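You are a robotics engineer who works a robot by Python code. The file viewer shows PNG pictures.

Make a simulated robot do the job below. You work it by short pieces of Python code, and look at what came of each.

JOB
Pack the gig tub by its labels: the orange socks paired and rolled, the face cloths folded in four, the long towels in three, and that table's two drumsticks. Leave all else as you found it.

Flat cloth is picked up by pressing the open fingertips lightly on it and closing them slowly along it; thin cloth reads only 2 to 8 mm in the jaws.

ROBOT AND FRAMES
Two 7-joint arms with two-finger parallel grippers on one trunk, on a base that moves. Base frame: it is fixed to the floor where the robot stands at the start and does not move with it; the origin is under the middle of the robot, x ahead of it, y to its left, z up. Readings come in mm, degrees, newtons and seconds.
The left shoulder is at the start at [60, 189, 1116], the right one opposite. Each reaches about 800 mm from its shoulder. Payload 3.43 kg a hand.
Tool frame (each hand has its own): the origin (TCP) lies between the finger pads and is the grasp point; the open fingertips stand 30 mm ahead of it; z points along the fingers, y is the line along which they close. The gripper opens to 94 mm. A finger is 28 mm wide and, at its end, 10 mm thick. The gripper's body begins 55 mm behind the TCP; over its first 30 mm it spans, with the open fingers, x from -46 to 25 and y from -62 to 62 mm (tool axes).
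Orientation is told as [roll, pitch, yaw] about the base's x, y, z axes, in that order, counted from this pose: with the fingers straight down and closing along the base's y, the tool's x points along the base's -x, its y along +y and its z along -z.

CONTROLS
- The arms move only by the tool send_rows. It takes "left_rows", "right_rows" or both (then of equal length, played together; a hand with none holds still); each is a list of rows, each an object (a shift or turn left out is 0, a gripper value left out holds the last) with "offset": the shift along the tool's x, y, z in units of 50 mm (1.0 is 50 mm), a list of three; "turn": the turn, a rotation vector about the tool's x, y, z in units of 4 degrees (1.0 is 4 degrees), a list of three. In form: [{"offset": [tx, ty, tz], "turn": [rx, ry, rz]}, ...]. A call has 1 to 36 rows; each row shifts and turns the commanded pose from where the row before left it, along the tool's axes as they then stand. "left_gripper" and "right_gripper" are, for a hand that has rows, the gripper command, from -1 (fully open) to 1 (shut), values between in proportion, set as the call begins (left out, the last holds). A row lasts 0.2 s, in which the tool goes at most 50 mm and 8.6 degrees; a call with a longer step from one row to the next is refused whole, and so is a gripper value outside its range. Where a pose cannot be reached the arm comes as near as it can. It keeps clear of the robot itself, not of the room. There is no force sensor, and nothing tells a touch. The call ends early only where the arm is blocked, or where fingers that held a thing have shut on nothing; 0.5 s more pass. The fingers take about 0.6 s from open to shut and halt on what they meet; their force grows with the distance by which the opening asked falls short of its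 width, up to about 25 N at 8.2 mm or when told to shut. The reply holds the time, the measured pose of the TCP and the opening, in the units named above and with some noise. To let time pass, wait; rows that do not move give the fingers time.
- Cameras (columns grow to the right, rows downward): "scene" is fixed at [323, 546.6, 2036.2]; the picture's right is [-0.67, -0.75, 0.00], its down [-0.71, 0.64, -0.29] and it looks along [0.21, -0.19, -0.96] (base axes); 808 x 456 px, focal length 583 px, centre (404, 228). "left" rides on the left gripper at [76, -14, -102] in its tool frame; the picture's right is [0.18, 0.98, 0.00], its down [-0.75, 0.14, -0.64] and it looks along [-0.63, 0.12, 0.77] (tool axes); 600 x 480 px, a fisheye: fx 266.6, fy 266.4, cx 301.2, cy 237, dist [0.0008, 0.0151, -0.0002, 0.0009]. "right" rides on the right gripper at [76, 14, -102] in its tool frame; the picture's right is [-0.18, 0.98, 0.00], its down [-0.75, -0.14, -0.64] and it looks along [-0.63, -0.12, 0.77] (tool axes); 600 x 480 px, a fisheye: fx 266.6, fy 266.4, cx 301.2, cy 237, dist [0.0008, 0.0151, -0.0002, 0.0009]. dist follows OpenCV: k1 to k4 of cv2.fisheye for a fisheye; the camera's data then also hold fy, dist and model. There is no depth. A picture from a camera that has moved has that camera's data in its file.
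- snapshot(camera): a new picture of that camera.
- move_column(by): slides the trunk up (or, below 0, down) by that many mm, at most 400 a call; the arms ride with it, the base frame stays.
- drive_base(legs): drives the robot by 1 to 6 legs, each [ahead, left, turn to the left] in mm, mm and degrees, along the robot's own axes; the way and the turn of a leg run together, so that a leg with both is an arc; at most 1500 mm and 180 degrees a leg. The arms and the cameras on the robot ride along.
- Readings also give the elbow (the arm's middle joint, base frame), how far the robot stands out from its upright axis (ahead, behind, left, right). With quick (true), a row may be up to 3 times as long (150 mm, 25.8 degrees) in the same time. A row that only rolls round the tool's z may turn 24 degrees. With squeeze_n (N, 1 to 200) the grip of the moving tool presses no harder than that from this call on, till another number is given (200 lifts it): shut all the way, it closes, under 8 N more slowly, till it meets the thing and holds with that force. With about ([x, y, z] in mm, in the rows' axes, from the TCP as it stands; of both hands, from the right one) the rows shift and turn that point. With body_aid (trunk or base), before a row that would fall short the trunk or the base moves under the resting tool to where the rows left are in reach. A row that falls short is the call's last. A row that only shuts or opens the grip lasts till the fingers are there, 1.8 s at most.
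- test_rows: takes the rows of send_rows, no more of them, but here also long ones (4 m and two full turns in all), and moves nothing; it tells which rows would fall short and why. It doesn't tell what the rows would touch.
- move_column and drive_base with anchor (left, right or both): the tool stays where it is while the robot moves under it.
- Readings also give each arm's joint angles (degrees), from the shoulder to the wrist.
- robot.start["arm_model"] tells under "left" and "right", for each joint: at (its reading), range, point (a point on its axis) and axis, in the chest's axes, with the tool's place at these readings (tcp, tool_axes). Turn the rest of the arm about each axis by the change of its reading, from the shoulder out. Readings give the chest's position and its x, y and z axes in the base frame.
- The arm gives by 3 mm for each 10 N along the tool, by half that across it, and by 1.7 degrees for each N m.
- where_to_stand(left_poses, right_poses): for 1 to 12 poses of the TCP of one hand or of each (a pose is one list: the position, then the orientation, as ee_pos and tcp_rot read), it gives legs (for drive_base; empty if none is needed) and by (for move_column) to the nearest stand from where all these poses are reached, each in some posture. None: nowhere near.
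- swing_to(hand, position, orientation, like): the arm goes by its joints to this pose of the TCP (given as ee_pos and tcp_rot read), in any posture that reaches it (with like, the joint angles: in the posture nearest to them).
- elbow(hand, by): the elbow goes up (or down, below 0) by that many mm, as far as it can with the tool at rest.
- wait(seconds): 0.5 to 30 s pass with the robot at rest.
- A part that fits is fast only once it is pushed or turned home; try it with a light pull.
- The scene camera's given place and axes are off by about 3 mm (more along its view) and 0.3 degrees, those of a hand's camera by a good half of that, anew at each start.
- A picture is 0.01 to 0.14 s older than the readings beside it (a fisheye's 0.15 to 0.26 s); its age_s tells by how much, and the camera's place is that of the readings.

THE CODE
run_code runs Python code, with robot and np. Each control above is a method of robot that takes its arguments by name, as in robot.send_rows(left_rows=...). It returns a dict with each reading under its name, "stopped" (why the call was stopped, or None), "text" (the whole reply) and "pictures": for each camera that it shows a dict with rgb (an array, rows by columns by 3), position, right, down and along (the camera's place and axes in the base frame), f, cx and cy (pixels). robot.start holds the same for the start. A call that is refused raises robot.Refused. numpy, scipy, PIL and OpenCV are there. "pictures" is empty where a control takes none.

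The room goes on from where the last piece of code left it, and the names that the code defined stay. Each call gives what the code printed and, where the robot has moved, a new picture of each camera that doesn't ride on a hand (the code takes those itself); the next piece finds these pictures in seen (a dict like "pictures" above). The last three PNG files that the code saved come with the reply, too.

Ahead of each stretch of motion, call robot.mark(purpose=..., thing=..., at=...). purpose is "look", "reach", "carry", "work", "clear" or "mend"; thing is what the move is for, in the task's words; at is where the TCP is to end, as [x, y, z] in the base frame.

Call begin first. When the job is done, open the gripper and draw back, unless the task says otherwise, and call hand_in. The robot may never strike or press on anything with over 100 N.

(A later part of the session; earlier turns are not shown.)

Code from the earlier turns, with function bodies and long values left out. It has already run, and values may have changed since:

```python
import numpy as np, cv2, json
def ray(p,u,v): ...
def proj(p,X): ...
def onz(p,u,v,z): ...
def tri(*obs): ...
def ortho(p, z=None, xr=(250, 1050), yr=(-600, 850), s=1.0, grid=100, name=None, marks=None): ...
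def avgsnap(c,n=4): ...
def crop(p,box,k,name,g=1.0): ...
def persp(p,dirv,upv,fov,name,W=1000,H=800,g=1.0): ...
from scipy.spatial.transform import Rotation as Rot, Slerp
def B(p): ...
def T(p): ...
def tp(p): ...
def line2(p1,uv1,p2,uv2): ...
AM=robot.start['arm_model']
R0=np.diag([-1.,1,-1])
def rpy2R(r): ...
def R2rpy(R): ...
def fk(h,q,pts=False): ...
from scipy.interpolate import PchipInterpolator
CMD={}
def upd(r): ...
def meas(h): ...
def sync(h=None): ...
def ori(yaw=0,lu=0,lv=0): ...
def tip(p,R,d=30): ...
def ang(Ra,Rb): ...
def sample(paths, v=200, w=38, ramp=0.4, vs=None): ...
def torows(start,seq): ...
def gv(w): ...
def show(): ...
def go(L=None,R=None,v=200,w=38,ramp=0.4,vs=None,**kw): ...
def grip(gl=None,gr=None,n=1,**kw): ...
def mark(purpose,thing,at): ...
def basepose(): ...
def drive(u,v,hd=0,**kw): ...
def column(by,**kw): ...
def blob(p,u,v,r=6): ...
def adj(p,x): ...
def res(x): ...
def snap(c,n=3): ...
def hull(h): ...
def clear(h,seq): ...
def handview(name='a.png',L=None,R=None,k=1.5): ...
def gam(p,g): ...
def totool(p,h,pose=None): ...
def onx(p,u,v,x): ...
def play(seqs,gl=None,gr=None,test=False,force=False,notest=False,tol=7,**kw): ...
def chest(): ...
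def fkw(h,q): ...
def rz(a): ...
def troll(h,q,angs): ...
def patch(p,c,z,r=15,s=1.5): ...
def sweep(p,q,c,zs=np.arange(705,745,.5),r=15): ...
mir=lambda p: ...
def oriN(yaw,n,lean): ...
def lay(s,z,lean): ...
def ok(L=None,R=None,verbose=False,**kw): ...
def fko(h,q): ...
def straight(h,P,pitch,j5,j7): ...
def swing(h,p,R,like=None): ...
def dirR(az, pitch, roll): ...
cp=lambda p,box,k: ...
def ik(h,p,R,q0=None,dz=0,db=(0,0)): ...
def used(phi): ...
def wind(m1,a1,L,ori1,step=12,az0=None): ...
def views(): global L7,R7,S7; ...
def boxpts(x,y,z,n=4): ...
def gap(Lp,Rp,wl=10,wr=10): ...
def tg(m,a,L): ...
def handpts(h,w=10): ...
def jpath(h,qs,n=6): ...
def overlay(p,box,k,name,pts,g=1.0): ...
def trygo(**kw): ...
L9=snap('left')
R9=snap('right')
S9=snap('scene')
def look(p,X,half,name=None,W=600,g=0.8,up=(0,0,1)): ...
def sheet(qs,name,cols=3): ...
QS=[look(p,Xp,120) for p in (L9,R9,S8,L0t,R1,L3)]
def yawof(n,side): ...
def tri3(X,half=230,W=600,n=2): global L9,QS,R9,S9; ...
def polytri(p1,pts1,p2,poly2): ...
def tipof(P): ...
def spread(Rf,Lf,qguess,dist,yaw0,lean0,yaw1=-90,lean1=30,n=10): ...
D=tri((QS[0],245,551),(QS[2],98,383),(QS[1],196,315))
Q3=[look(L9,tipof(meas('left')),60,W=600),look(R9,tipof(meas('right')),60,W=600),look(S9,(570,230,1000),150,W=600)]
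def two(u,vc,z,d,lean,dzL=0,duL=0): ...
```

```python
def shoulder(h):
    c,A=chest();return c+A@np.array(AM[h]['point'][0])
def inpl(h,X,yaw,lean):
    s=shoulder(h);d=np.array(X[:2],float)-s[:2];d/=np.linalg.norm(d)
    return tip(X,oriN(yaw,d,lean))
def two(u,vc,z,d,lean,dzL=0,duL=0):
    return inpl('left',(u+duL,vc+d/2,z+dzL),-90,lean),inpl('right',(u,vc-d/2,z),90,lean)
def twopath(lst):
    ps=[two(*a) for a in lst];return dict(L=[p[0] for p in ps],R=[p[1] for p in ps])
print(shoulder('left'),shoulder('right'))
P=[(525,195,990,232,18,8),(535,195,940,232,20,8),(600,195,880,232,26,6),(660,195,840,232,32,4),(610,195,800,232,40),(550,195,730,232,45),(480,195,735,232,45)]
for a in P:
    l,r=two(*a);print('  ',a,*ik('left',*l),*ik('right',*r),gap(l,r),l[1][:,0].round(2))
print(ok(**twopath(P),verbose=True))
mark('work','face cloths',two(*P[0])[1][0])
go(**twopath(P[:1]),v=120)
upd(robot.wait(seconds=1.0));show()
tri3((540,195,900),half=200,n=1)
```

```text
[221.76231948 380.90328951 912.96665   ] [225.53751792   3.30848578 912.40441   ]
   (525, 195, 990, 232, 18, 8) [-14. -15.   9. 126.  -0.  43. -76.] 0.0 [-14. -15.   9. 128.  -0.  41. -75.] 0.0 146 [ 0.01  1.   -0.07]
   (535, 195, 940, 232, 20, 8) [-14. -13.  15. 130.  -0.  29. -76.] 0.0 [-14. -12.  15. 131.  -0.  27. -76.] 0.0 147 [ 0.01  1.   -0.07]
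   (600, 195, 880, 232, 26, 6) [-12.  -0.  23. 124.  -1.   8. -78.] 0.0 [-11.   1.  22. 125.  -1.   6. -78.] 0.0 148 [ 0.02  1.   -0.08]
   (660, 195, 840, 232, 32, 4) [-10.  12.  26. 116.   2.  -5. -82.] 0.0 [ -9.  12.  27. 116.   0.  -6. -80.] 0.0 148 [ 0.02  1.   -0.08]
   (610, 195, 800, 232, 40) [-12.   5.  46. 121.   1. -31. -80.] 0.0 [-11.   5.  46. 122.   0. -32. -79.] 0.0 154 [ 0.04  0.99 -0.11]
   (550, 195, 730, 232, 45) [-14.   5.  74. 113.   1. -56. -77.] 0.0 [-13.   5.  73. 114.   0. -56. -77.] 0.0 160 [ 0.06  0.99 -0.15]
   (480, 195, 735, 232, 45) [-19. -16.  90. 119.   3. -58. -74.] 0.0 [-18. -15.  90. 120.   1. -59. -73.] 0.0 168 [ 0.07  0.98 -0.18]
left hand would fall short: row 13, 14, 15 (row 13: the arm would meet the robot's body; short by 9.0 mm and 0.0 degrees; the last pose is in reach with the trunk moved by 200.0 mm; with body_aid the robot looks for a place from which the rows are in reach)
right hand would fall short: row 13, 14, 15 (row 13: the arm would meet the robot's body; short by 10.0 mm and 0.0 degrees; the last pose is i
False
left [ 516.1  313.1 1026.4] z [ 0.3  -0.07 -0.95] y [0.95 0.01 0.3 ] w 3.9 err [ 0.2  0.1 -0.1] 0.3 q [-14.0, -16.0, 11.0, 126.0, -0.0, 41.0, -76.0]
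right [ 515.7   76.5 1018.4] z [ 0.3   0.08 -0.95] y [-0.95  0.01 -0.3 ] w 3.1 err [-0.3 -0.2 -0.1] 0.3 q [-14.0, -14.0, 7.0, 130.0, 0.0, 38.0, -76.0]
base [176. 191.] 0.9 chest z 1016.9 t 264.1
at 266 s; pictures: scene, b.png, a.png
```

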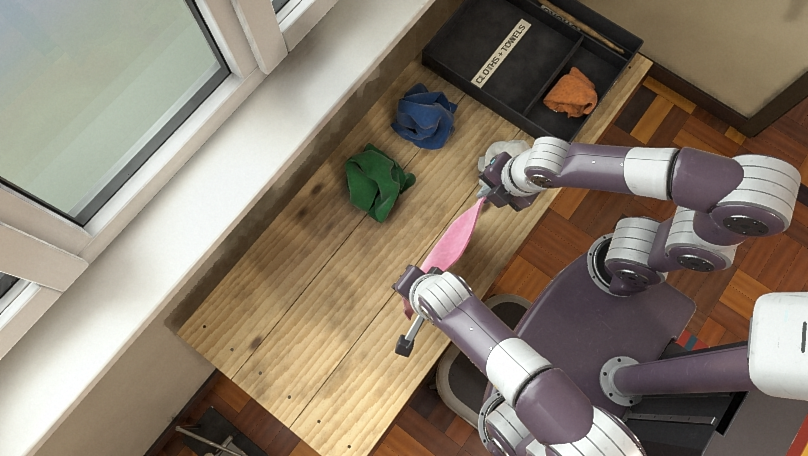

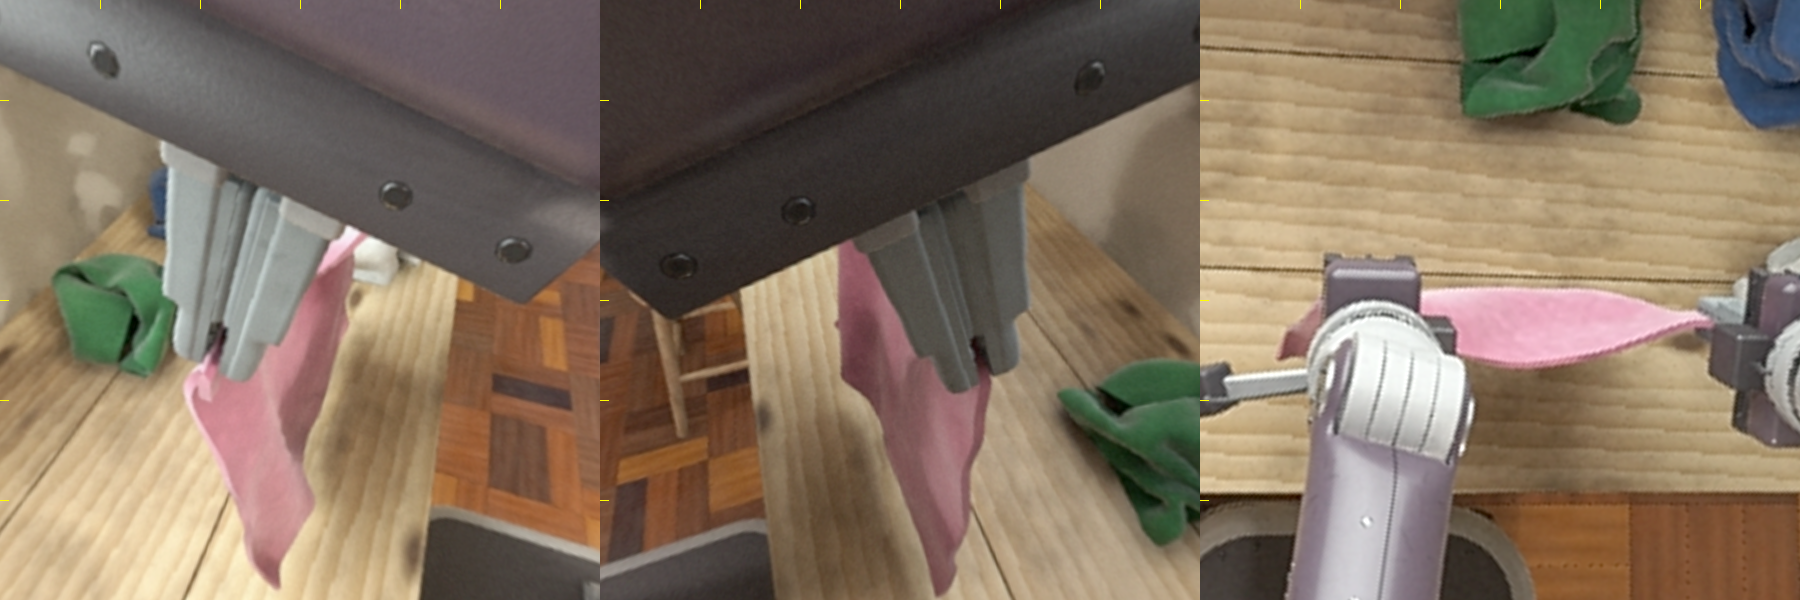

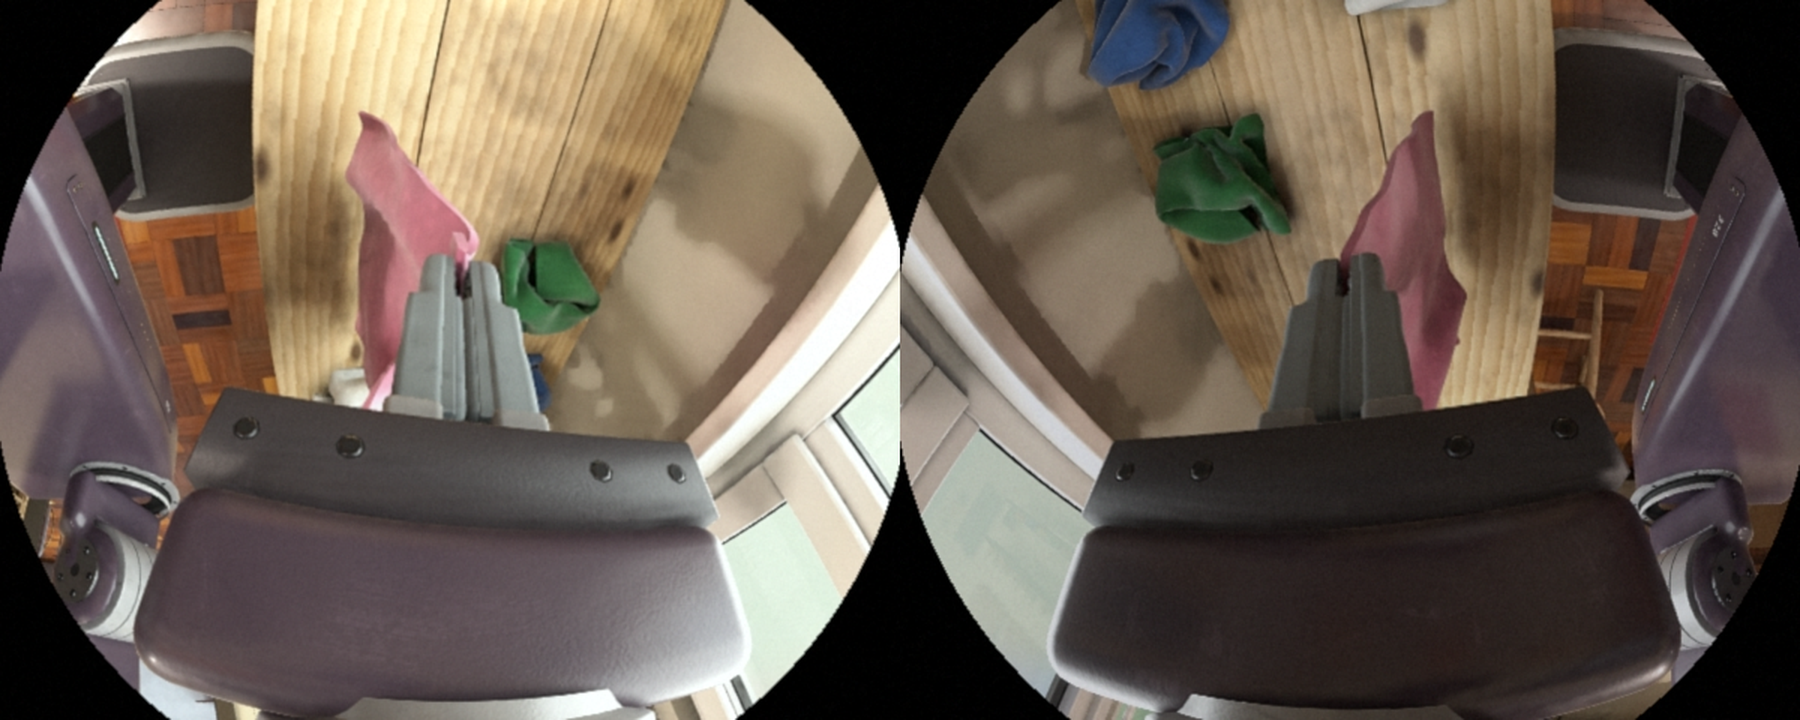

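```python
P=[(537,195,966,239,19,8),(585,195,922,240,24,7),(640,195,868,240,29,6),(676,195,833,240,32,5)]
P2=[(640,195,820,240,35,4),(595,195,780,240,40,2),(560,195,732,240,44),(520,195,738,240,42)]
print(ok(**twopath(P+P2),verbose=True))
mark('work','face cloths',two(*P[-1])[1][0])
go(**twopath(P),v=110)
upd(robot.wait(seconds=0.5));show()
tri3((600,195,760),half=200,n=2)
```

```text
left hand would fall short: row 13 (row 13: the arm would meet the robot's body; short by 4.0 mm and 0.0 degrees; the last pose is in reach with the trunk moved by -50.0 mm; with body_aid the robot looks for a place from which the rows are in reach)
right hand would fall short: row 13 (row 13: the arm would meet the robot's body; short by 7.0 mm and 0.0 degrees; the last pose is in reach with the 
False
left [661.2 317.4 862.4] z [ 0.52 -0.08 -0.85] y [0.85 0.02 0.52] w 3.9 err [ 0.9  0.2 -1. ] 0.2 q [-9.0, 8.0, 37.0, 106.0, 3.0, -2.0, -85.0]
right [660.8  72.2 857.4] z [ 0.52  0.08 -0.85] y [-0.86  0.02 -0.52] w 3.1 err [ 0.5 -0.2 -1. ] 0.5 q [-8.0, 24.0, 8.0, 124.0, -0.0, -8.0, -81.0]
base [176. 191.] 0.9 chest z 1006.8 t 270.0
at 270 s; pictures: scene, b.png, a.png
```

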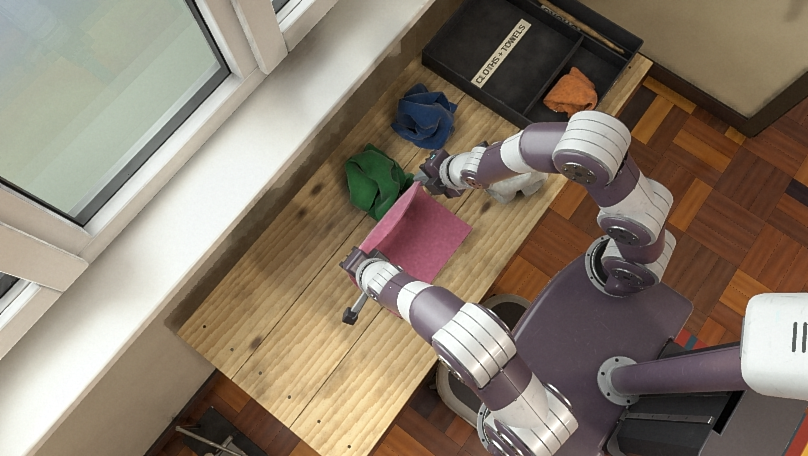

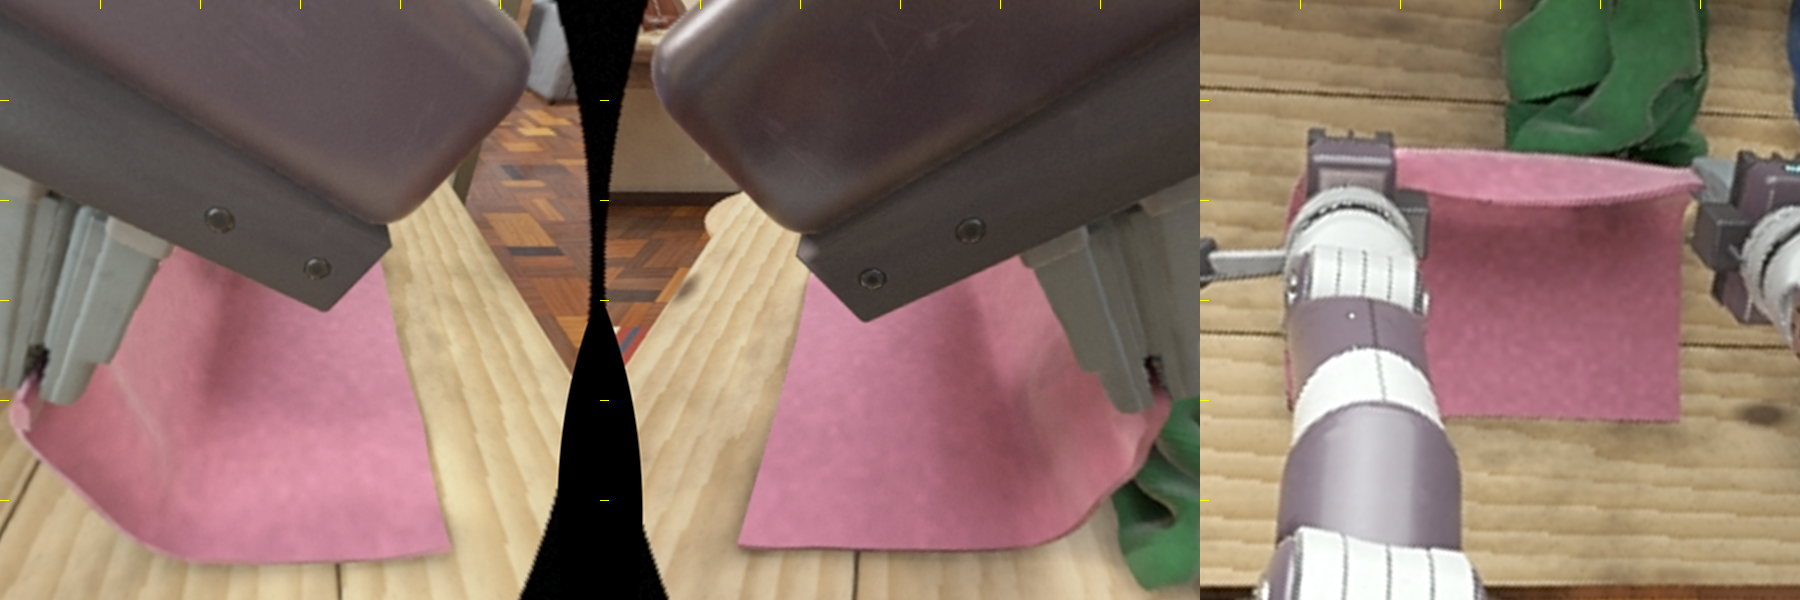

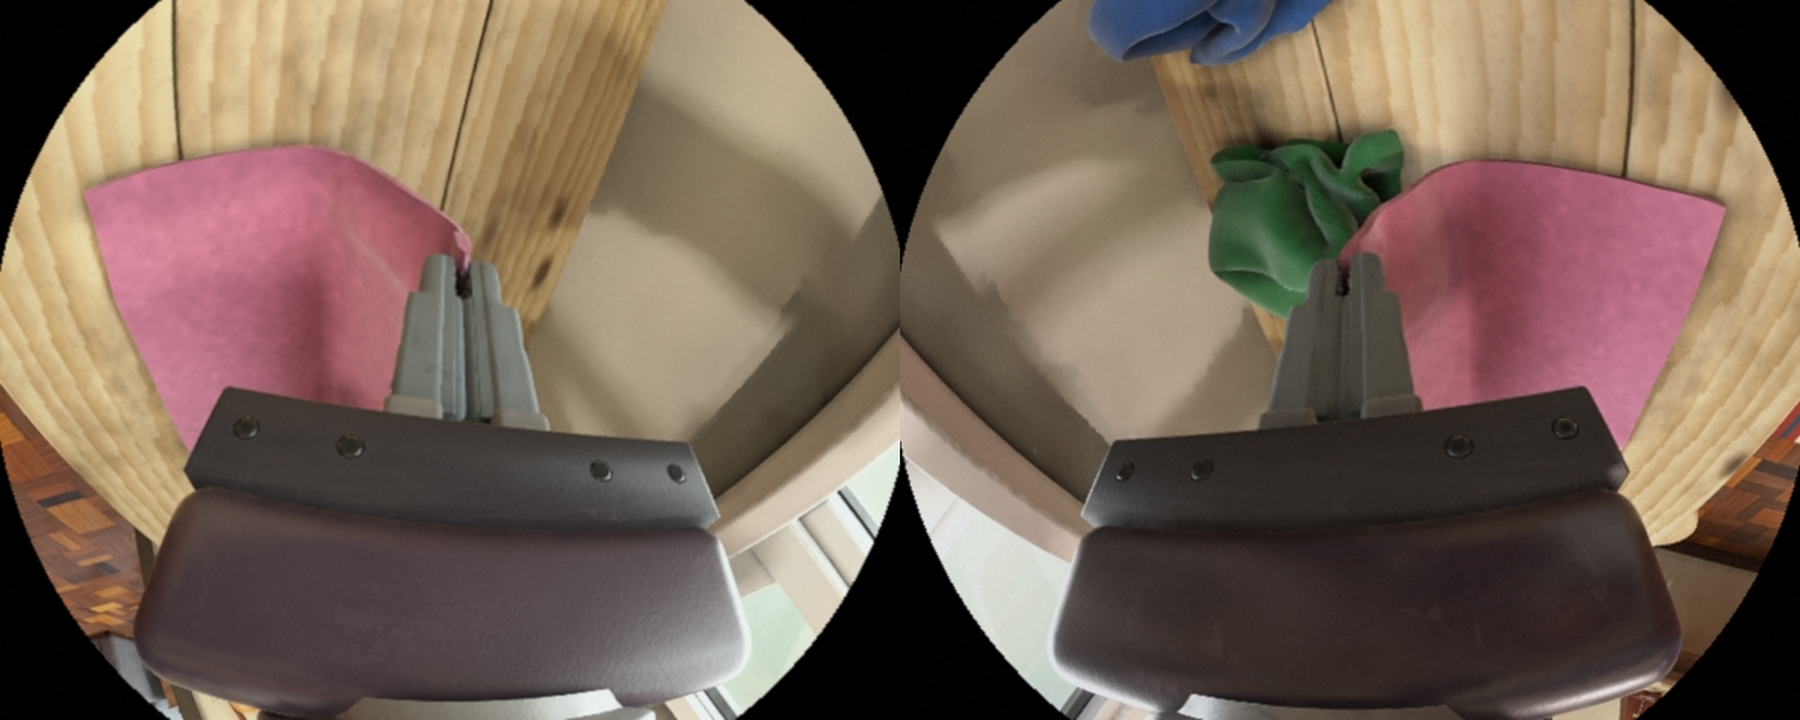

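```python
print(onz(QS[0],452,552,722),onz(QS[0],200,561,722),onz(QS[0],390,280,722))
print(onz(QS[1],139,546,722),onz(QS[1],400,549,722),onz(QS[1],203,300,722))
print(onz(QS[2],479,421,722),onz(QS[2],245,416,722),onz(QS[2],88,400,722))
Q3=[look(L9,tipof(meas('left')),45,W=600),look(R9,tipof(meas('right')),45,W=600),look(S9,(670,195,830),150,W=600)];sheet(Q3,'c.png')
```

```text
[527.14317405 332.11074321 722.        ] [644.87510802 337.03031127 722.        ] [523.36594249 123.332542   722.        ]
[522.91934357  60.85194841 722.        ] [644.73630371  57.98557663 722.        ] [521.57104006 242.38967111 722.        ]
[524.34210483  59.37566248 722.        ] [524.99934125 224.77005092 722.        ] [533.85593492 331.21866626 722.        ]
at 270 s; pictures: c.png
```

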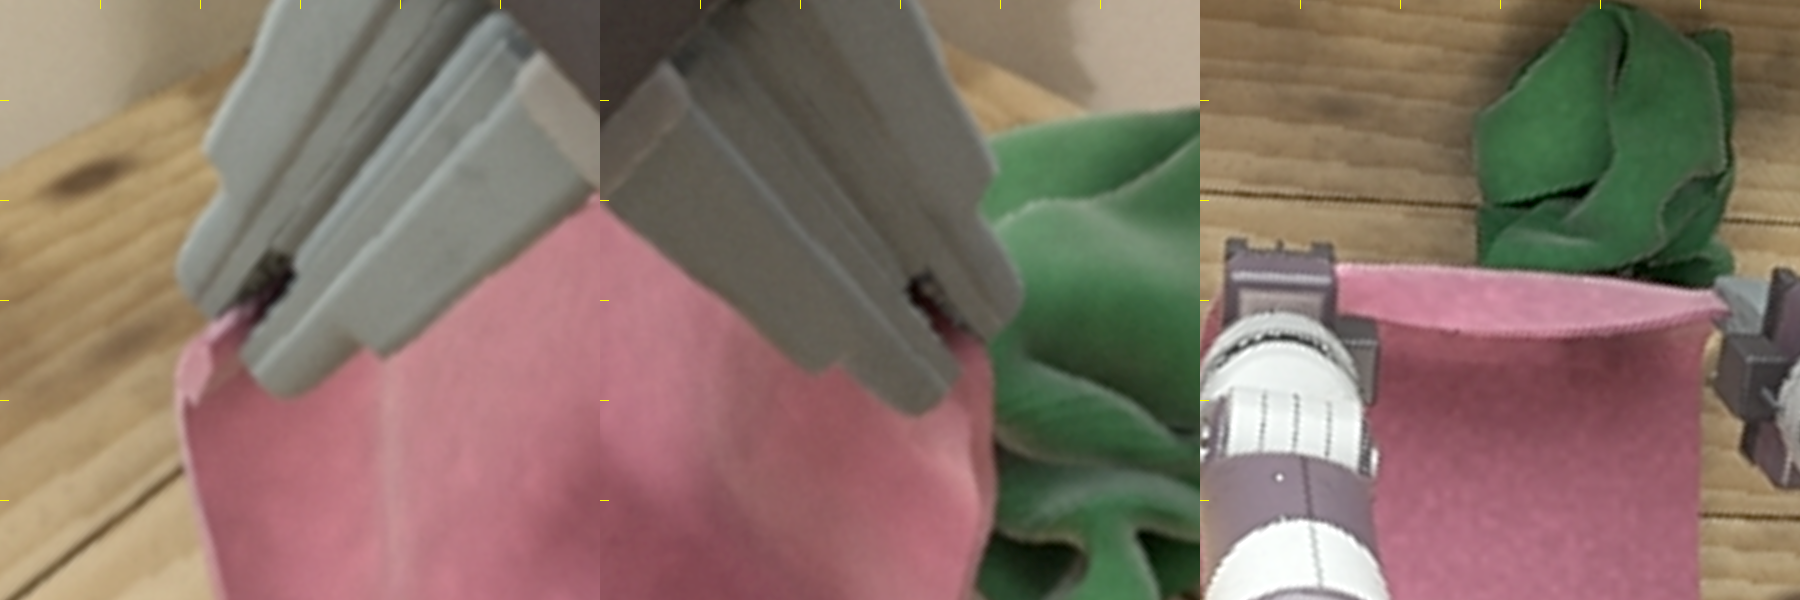

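```python
P2=[(640,195,820,240,34,4),(592,195,782,240,37,2,-1),(556,195,745,240,39,0,-3),(548,195,736,240,39,0,-4)]
P3=[(506,195,741,240,33,0,0)]
print(ok(**twopath(P2+P3),verbose=True))
mark('work','face cloths',two(*P2[-1])[1][0])
go(**twopath(P2),vs=[100,100,90,50])
upd(robot.wait(seconds=0.5));show()
tri3((590,195,730),half=180,n=2)
```

```text
True
left [526.1 318.7 759.3] z [ 0.61 -0.12 -0.78] y [0.79 0.04 0.61] w 3.9 err [ 0.6 -0.1 -0. ] 0.4 q [-14.0, 4.0, 62.0, 121.0, 2.0, -46.0, -78.0]
right [529.3  70.8 758.4] z [ 0.61  0.13 -0.78] y [-0.79  0.05 -0.61] w 3.0 err [-0.2 -0.1 -0.9] 0.4 q [-12.0, 30.0, 32.0, 139.0, 1.0, -60.0, -77.0]
base [176. 191.] 0.9 chest z 1002.0 t 273.3
at 273 s; pictures: scene, b.png, a.png
```

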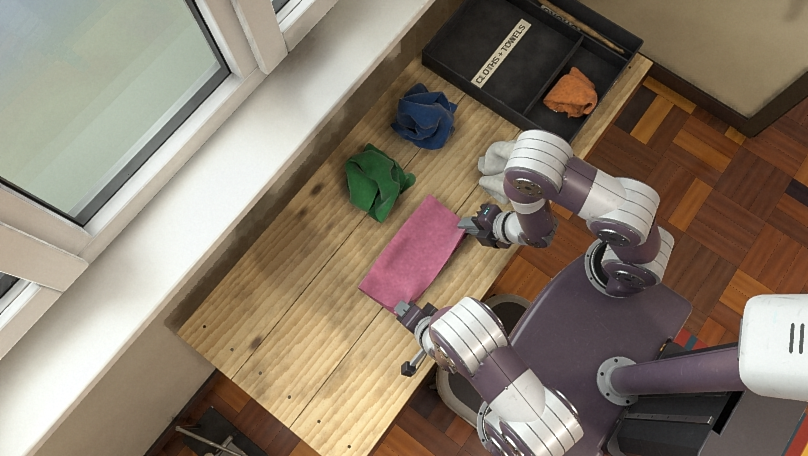

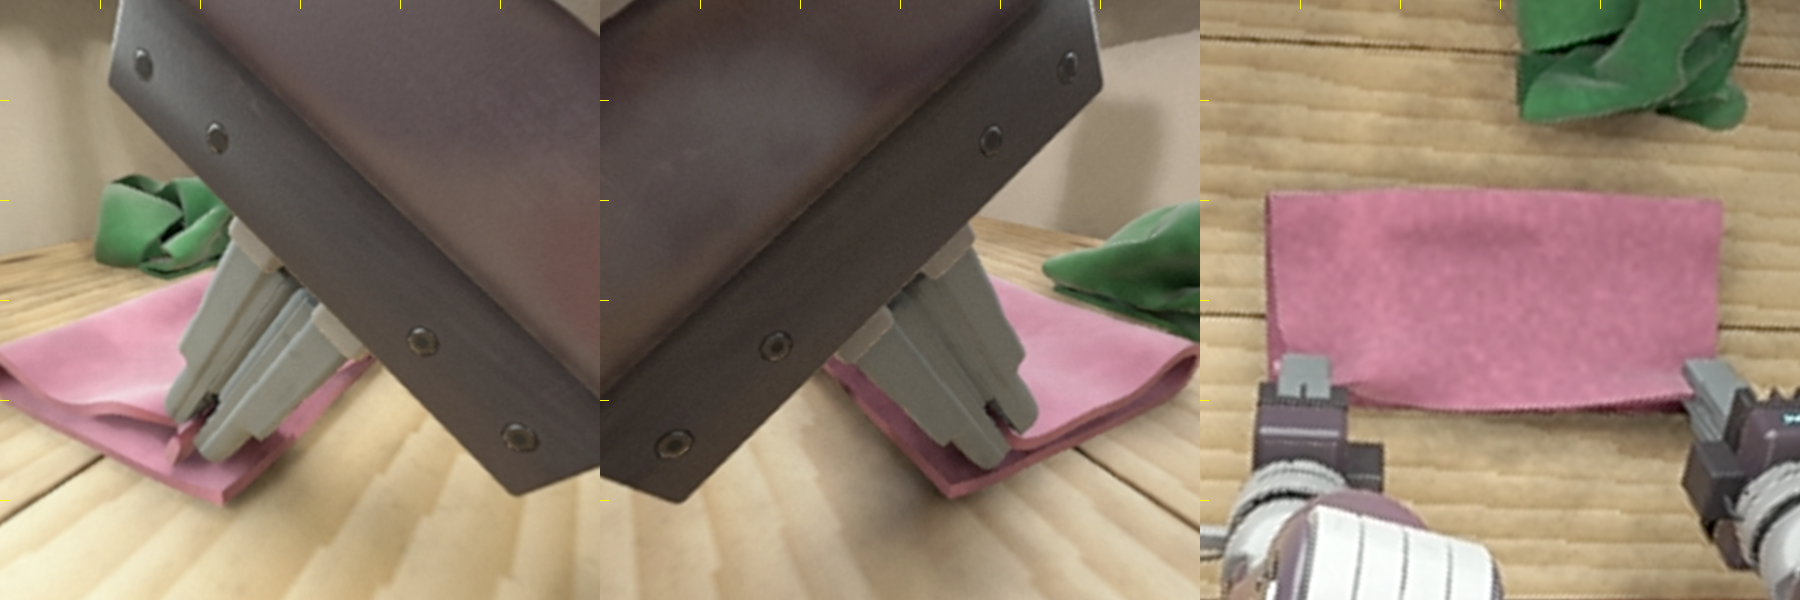

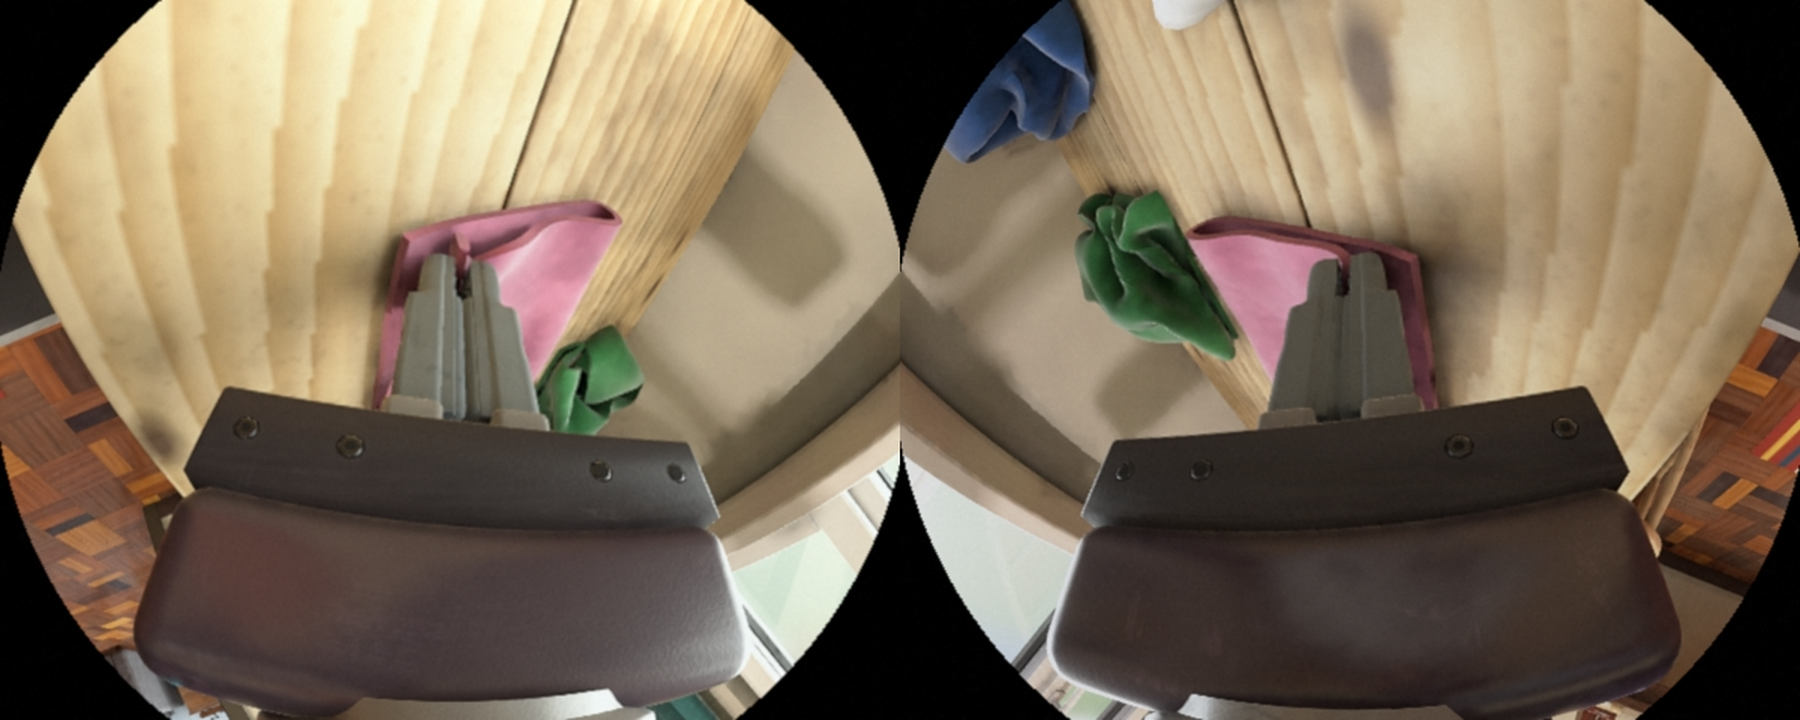

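```python
mark('work','face cloths',two(546,195,736,240,39,0,-7)[0][0])
go(**twopath([(546,195,736,241,39,0,-7)]),v=40)
mark('clear','face cloths',two(500,195,745,240,33)[1][0])
grip(gl=12,gr=12)
P3=[(520,195,738,242,36,0,-3),(502,195,748,244,31,0,0)]
go(**twopath(P3),v=70)
show()
tri3((590,195,730),half=180,n=2)
o=ortho(S9,z=727,xr=(480,720),yr=(20,380),s=3.5,grid=20,name='c.png')
```

```text
left [487.8 320.5 773.4] z [ 0.5  -0.11 -0.86] y [0.87 0.03 0.5 ] w 12.0 err [ 0.9  0.  -0.3] 0.2 q [-15.0, -1.0, 57.0, 130.0, 1.0, -36.0, -77.0]
right [486.5  69.  773.4] z [ 0.5   0.12 -0.86] y [-0.87  0.04 -0.5 ] w 12.0 err [-0.5 -0.3 -0.3] 0.2 q [-14.0, 24.0, 29.0, 147.0, 1.0, -51.0, -76.0]
base [176. 191.] 0.9 chest z 1002.0 t 276.5
at 276 s; pictures: scene, b.png, a.png, c.png
```

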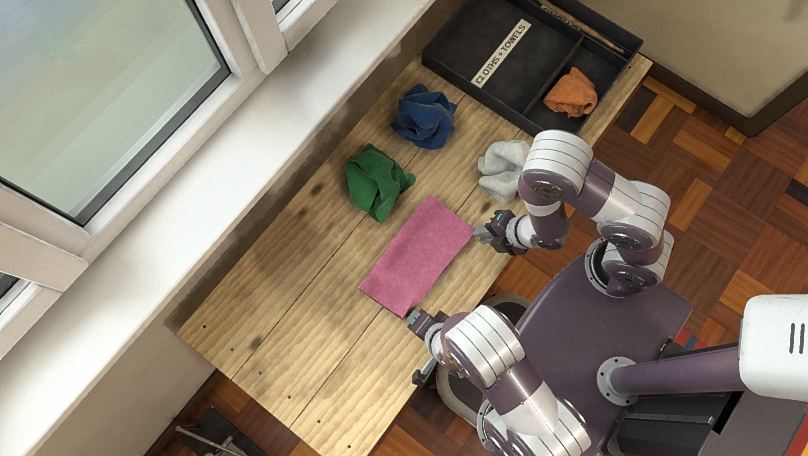

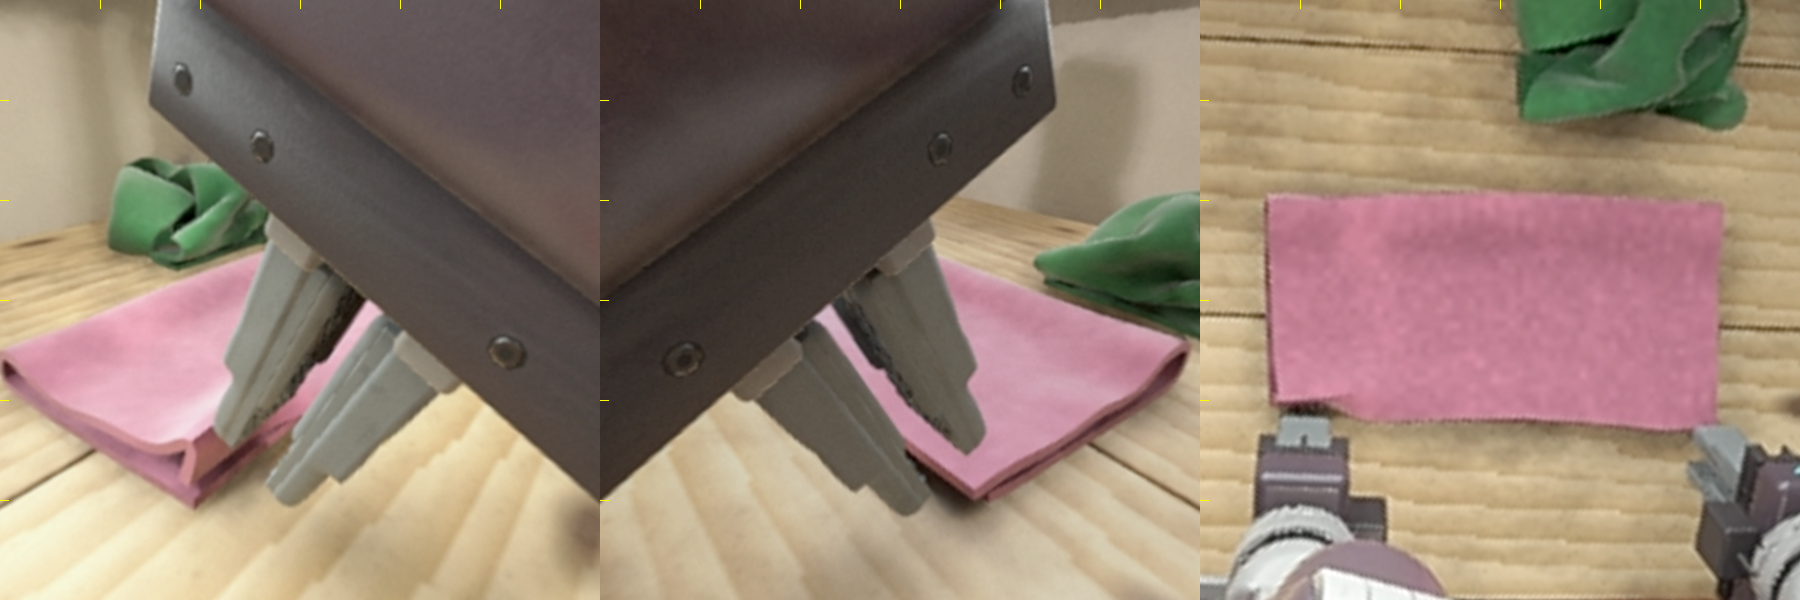

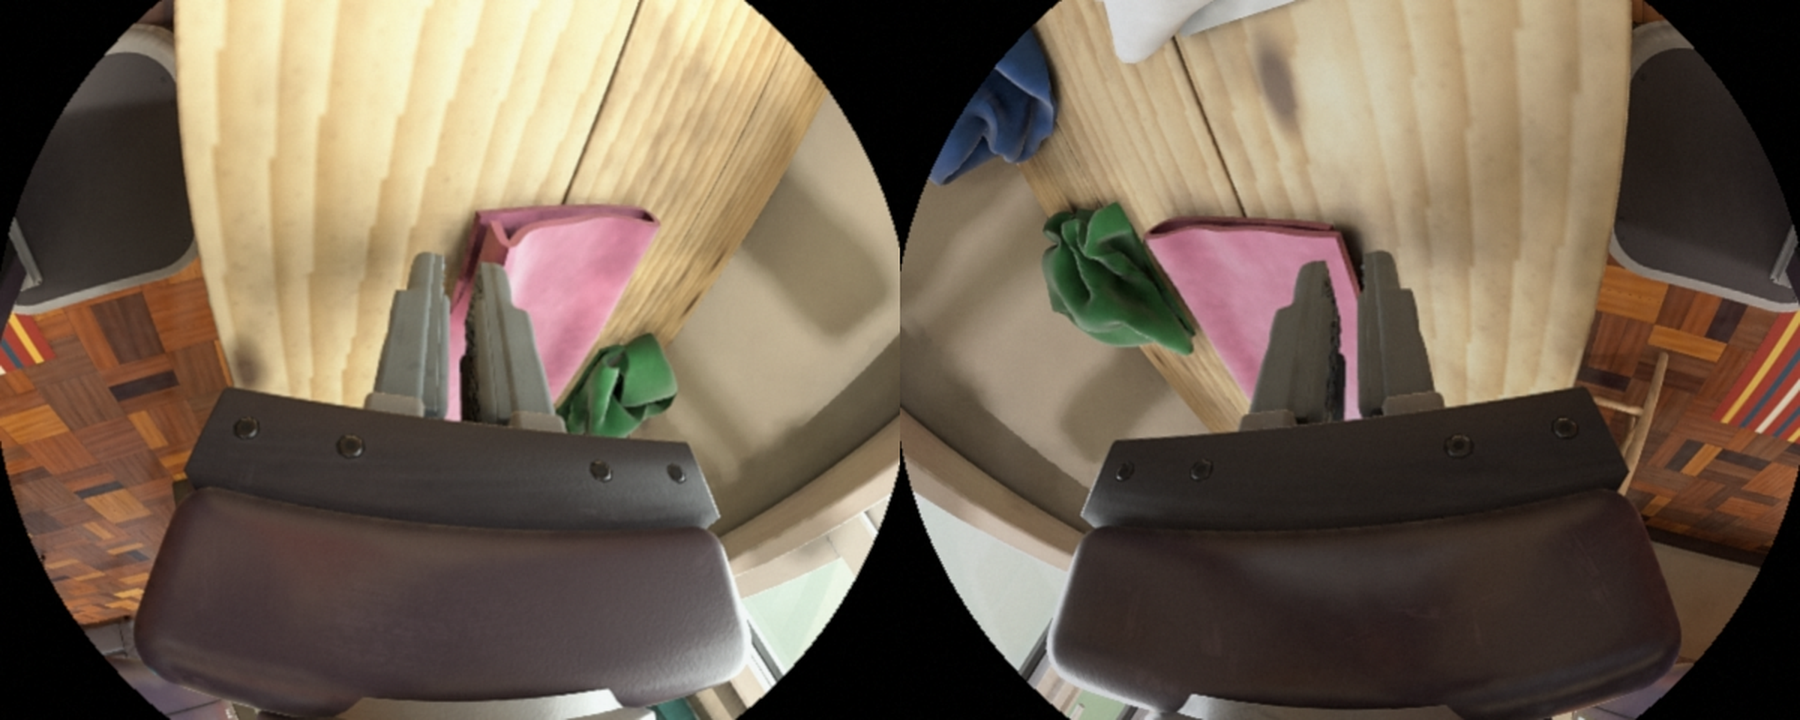

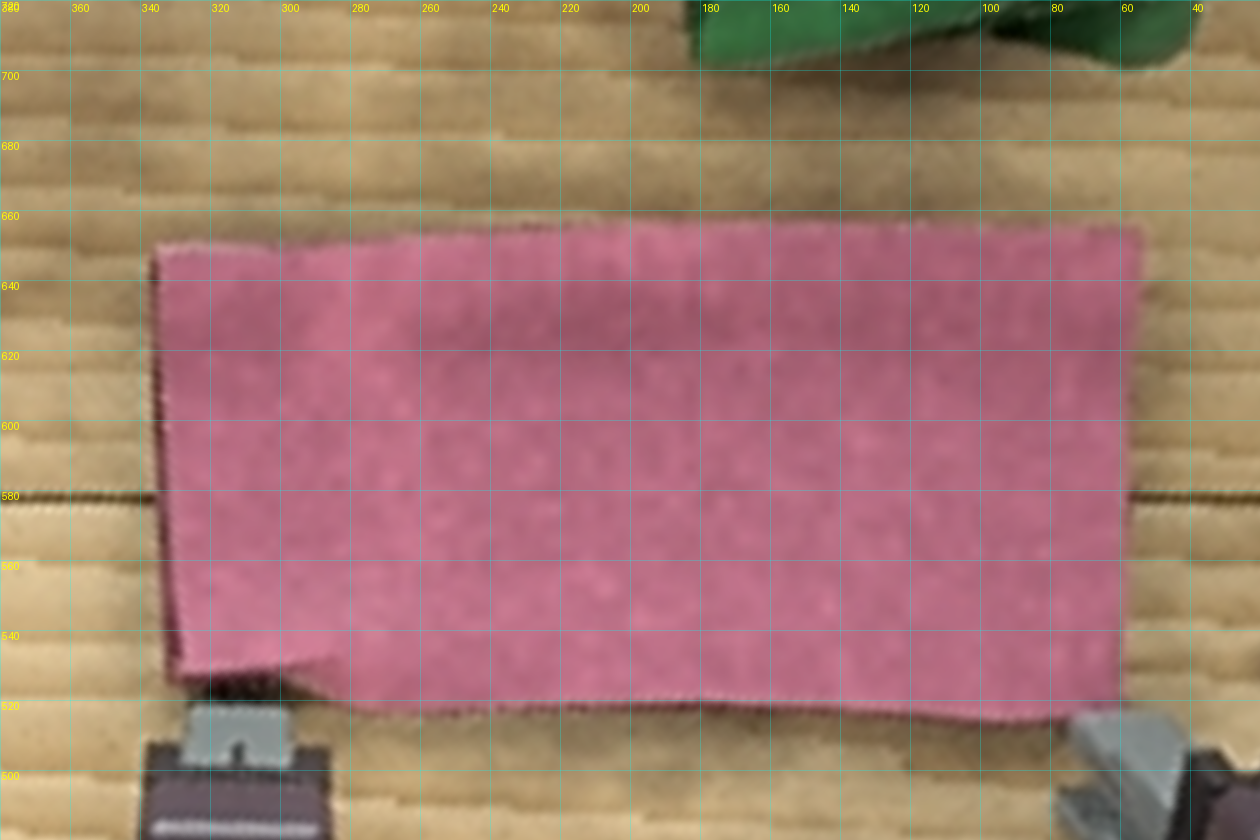

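```python
Rv=ori(0,0,0)
r1=inpl('right',(515,95,790),75,24);r2=inpl('right',(565,165,790),25,9);r3=tip((589,196,755),Rv);r4=tip((589,196,735),Rv)
l1=inpl('left',(505,335,790),-90,27);l2=inpl('left',(520,380,850),-90,22);l3=inpl('left',(530,400,875),-90,20);l4=inpl('left',(530,402,880),-90,20)
for a,b in zip((l1,l2,l3,l4),(r1,r2,r3,r4)): print(*ik('left',*a),*ik('right',*b),gap(a,b,12,44))
print(ok([l1,l2,l3,l4],[r1,r2,r3,r4],verbose=True))
mark('reach','face cloths',r4[0])
go(L=[l1,l2,l3,l4],R=[r1,r2,r3,r4],vs=[160,180,150,70],gr=44)
show();tri3((589,196,730),half=160,n=2)
```

```text
[-11.  -8.  46. 135.   1. -19. -81.] 0.0 [-18.  15.  16. 147.   0. -21. -57.] 0.0 156
[ -1. -15.  34. 133.  -0.   6. -89.] 0.0 [-25.  27.   8. 122.   0.  15.   1.] 0.0 115
[  3. -15.  32. 129.   0.  16. -94.] 0.0 [-28.  41.   5. 105.   0.  30.  28.] 0.0 121
[  3. -16.  31. 129.   0.  17. -94.] 0.0 [-28.  43.   6. 104.   0.  27.  28.] 0.0 131
right hand would fall short: row 8, 10, 11, 13 (row 8: joint 4 at its end (1 is at the shoulder); short by 4.0 mm and 2.0 degrees; another posture of the arm reaches the last pose; with body_aid the robot looks for a place from which the rows are in reach)
False
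right hand would fall short: row 8, 10, 11, 13, 14 (row 8: joint 4 at its end (1 is at the shoulder); short by 4.0 mm and 2.0 degrees; another posture of the arm reaches the last pose; with body_aid the robot looks for a place from which the rows are in reach)
Traceback (most recent call last):
  File "code112", line 7, in <module>
    go(L=[l1,l2,l3,l4],R=[r1,r2,r3,r4],vs=[160,180,150,70],gr=44)
    ~~^^^^^^^^^^^^^^^^^^^^^^^^^^^^^^^^^^^^^^^^^^^^^^^^^^^^^^^^^^^
  File "code7", line 82, in go
    return play(sample(paths,v,w,ramp,vs),**kw)
  File "code23", line 12, in play
    if 'every row is in reach' not in r['text']: print(r['text']);raise Exception('reach')
                                                                  ^^^^^^^^^^^^^^^^^^^^^^^^
Exception: reach
at 276 s; pictures: scene
```

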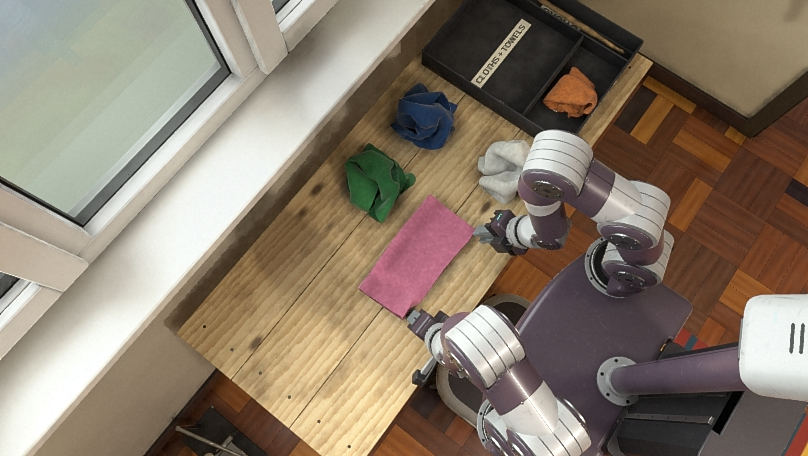

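```python
def parof(h,P=None):
    # (tip, yaw, lean) of a pose, lean along the arm's azimuth
    p,Rm=P or CMD[h];X=p+Rm[:,2]*30;s=shoulder(h);d=X[:2]-s[:2];d/=np.linalg.norm(d)
    z=Rm[:,2];lean=np.degrees(np.arctan2(z[:2]@d,-z[2]))
    Q=Rot.from_rotvec(np.radians([lean*d[1],-lean*d[0],0])).as_matrix().T@Rm@R0.T
    return np.r_[X,np.degrees(np.arctan2(Q[1,0],Q[0,0])),lean]
def seq_inpl(paths,v=180,w=36,ramp=0.4,vs=None):
    # paths: {hand:[(u,v,z,yaw,lean),...]} tip coordinates
    hs=list(paths);n=len(paths[hs[0]]);W={h:np.vstack([parof(h)]+[np.array(x,float) for x in paths[h]]) for h in hs}
    d=[max(max(np.linalg.norm(W[h][i+1,:3]-W[h][i,:3])/(vs[i] if vs else v),np.linalg.norm(W[h][i+1,3:]-W[h][i,3:])/w,0.05) for h in hs) for i in range(n)]
    t=np.r_[0,np.cumsum(d)];D=t[-1]
    for st in np.arange(1,3,0.04):
        N=max(1,int(np.ceil((D*st+ramp)/0.2)));Tt=N*0.2;a=min(ramp,Tt/2);tt=np.arange(1,N+1)*0.2
        s=np.clip(np.where(tt<a,tt**2/(2*a),np.where(tt>Tt-a,Tt-a-(Tt-tt)**2/(2*a),tt-a/2))/(Tt-a)*D,0,D)
        out={};good=True
        for h in hs:
            X=PchipInterpolator(t,W[h])(s)
            E=Rot.from_matrix(CMD[h][1]@inpl(h,W[h][0,:3],*W[h][0,3:])[1].T).as_rotvec()
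            out[h]=[]
            for x,si in zip(X,s):
                Rm=Rot.from_rotvec(E*max(0,1-si/t[1])).as_matrix()@inpl(h,x[:3],x[3],x[4])[1];out[h].append(tip(x[:3],Rm))
            q=[CMD[h]]+out[h]
            good&=all(np.linalg.norm(q[i+1][0]-q[i][0])<49 and ang(q[i][1],q[i+1][1])<8.5 for i in range(N))
        if good: return out
def gi(L=None,R=None,v=180,w=36,ramp=0.4,vs=None,**kw):
    paths={}
    if L: paths['left']=L
    if R: paths['right']=R
    sq=seq_inpl(paths,v,w,ramp,vs)
    if kw.get('test') and len(sq)==2: print('gap',min(gap(a,b,30,30) for a,b in zip(sq['left'],sq['right'])))
    return play(sq,**kw)
print(parof('left'),parof('right'))
PL=[(505,335,790,-90,27),(520,380,850,-90,22),(530,400,875,-90,20),(530,402,880,-90,20)]
PR=[(525,95,790,75,20),(570,165,790,25,7),(589,196,755,0,0),(589,196,735,0,0)]
gi(L=PL,R=PR,vs=[160,180,150,70],test=True);
```

```text
[502.         317.         748.         -89.99478102  30.99999486] [502.          73.         748.          90.00359118  30.99999756]
gap 111
left rows 19 clear sill,table (294, 70)
right rows 19 clear sill,table (227, 71)
every row is in reach
at 276 s; pictures: scene
```

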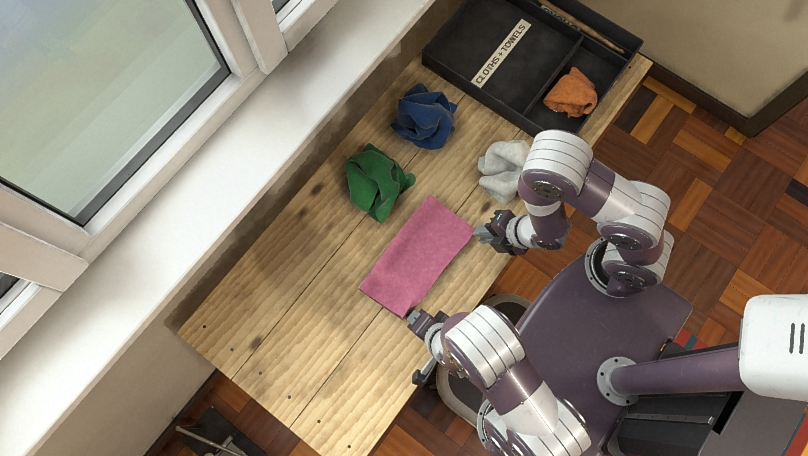

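```python
mark('reach','face cloths',(589,196,753))
gi(L=PL,R=PR,vs=[160,180,150,70],gr=44)
show();tri3((589,196,730),half=160,n=2)
o=ortho(R9,z=726.5,xr=(480,720),yr=(20,380),s=3.5,grid=20,name='c.png')
```

```text
left [520.1 401.9 908. ] z [ 0.34  0.02 -0.94] y [ 0.94 -0.    0.34] w 12.0 err [ 0.3  0.6 -0.2] 0.2 q [3.0, -8.0, 21.0, 136.0, 0.0, 11.0, -94.0]
right [589.  195.6 764.7] z [-0.  0. -1.] y [-0.01  1.    0.  ] w 43.9 err [-0.  -0.4 -0.3] 0.3 q [-28.0, 37.0, 20.0, 97.0, 0.0, 27.0, 28.0]
base [176. 191.] 0.9 chest z 1011.5 t 281.0
at 281 s; pictures: scene, b.png, a.png, c.png
```

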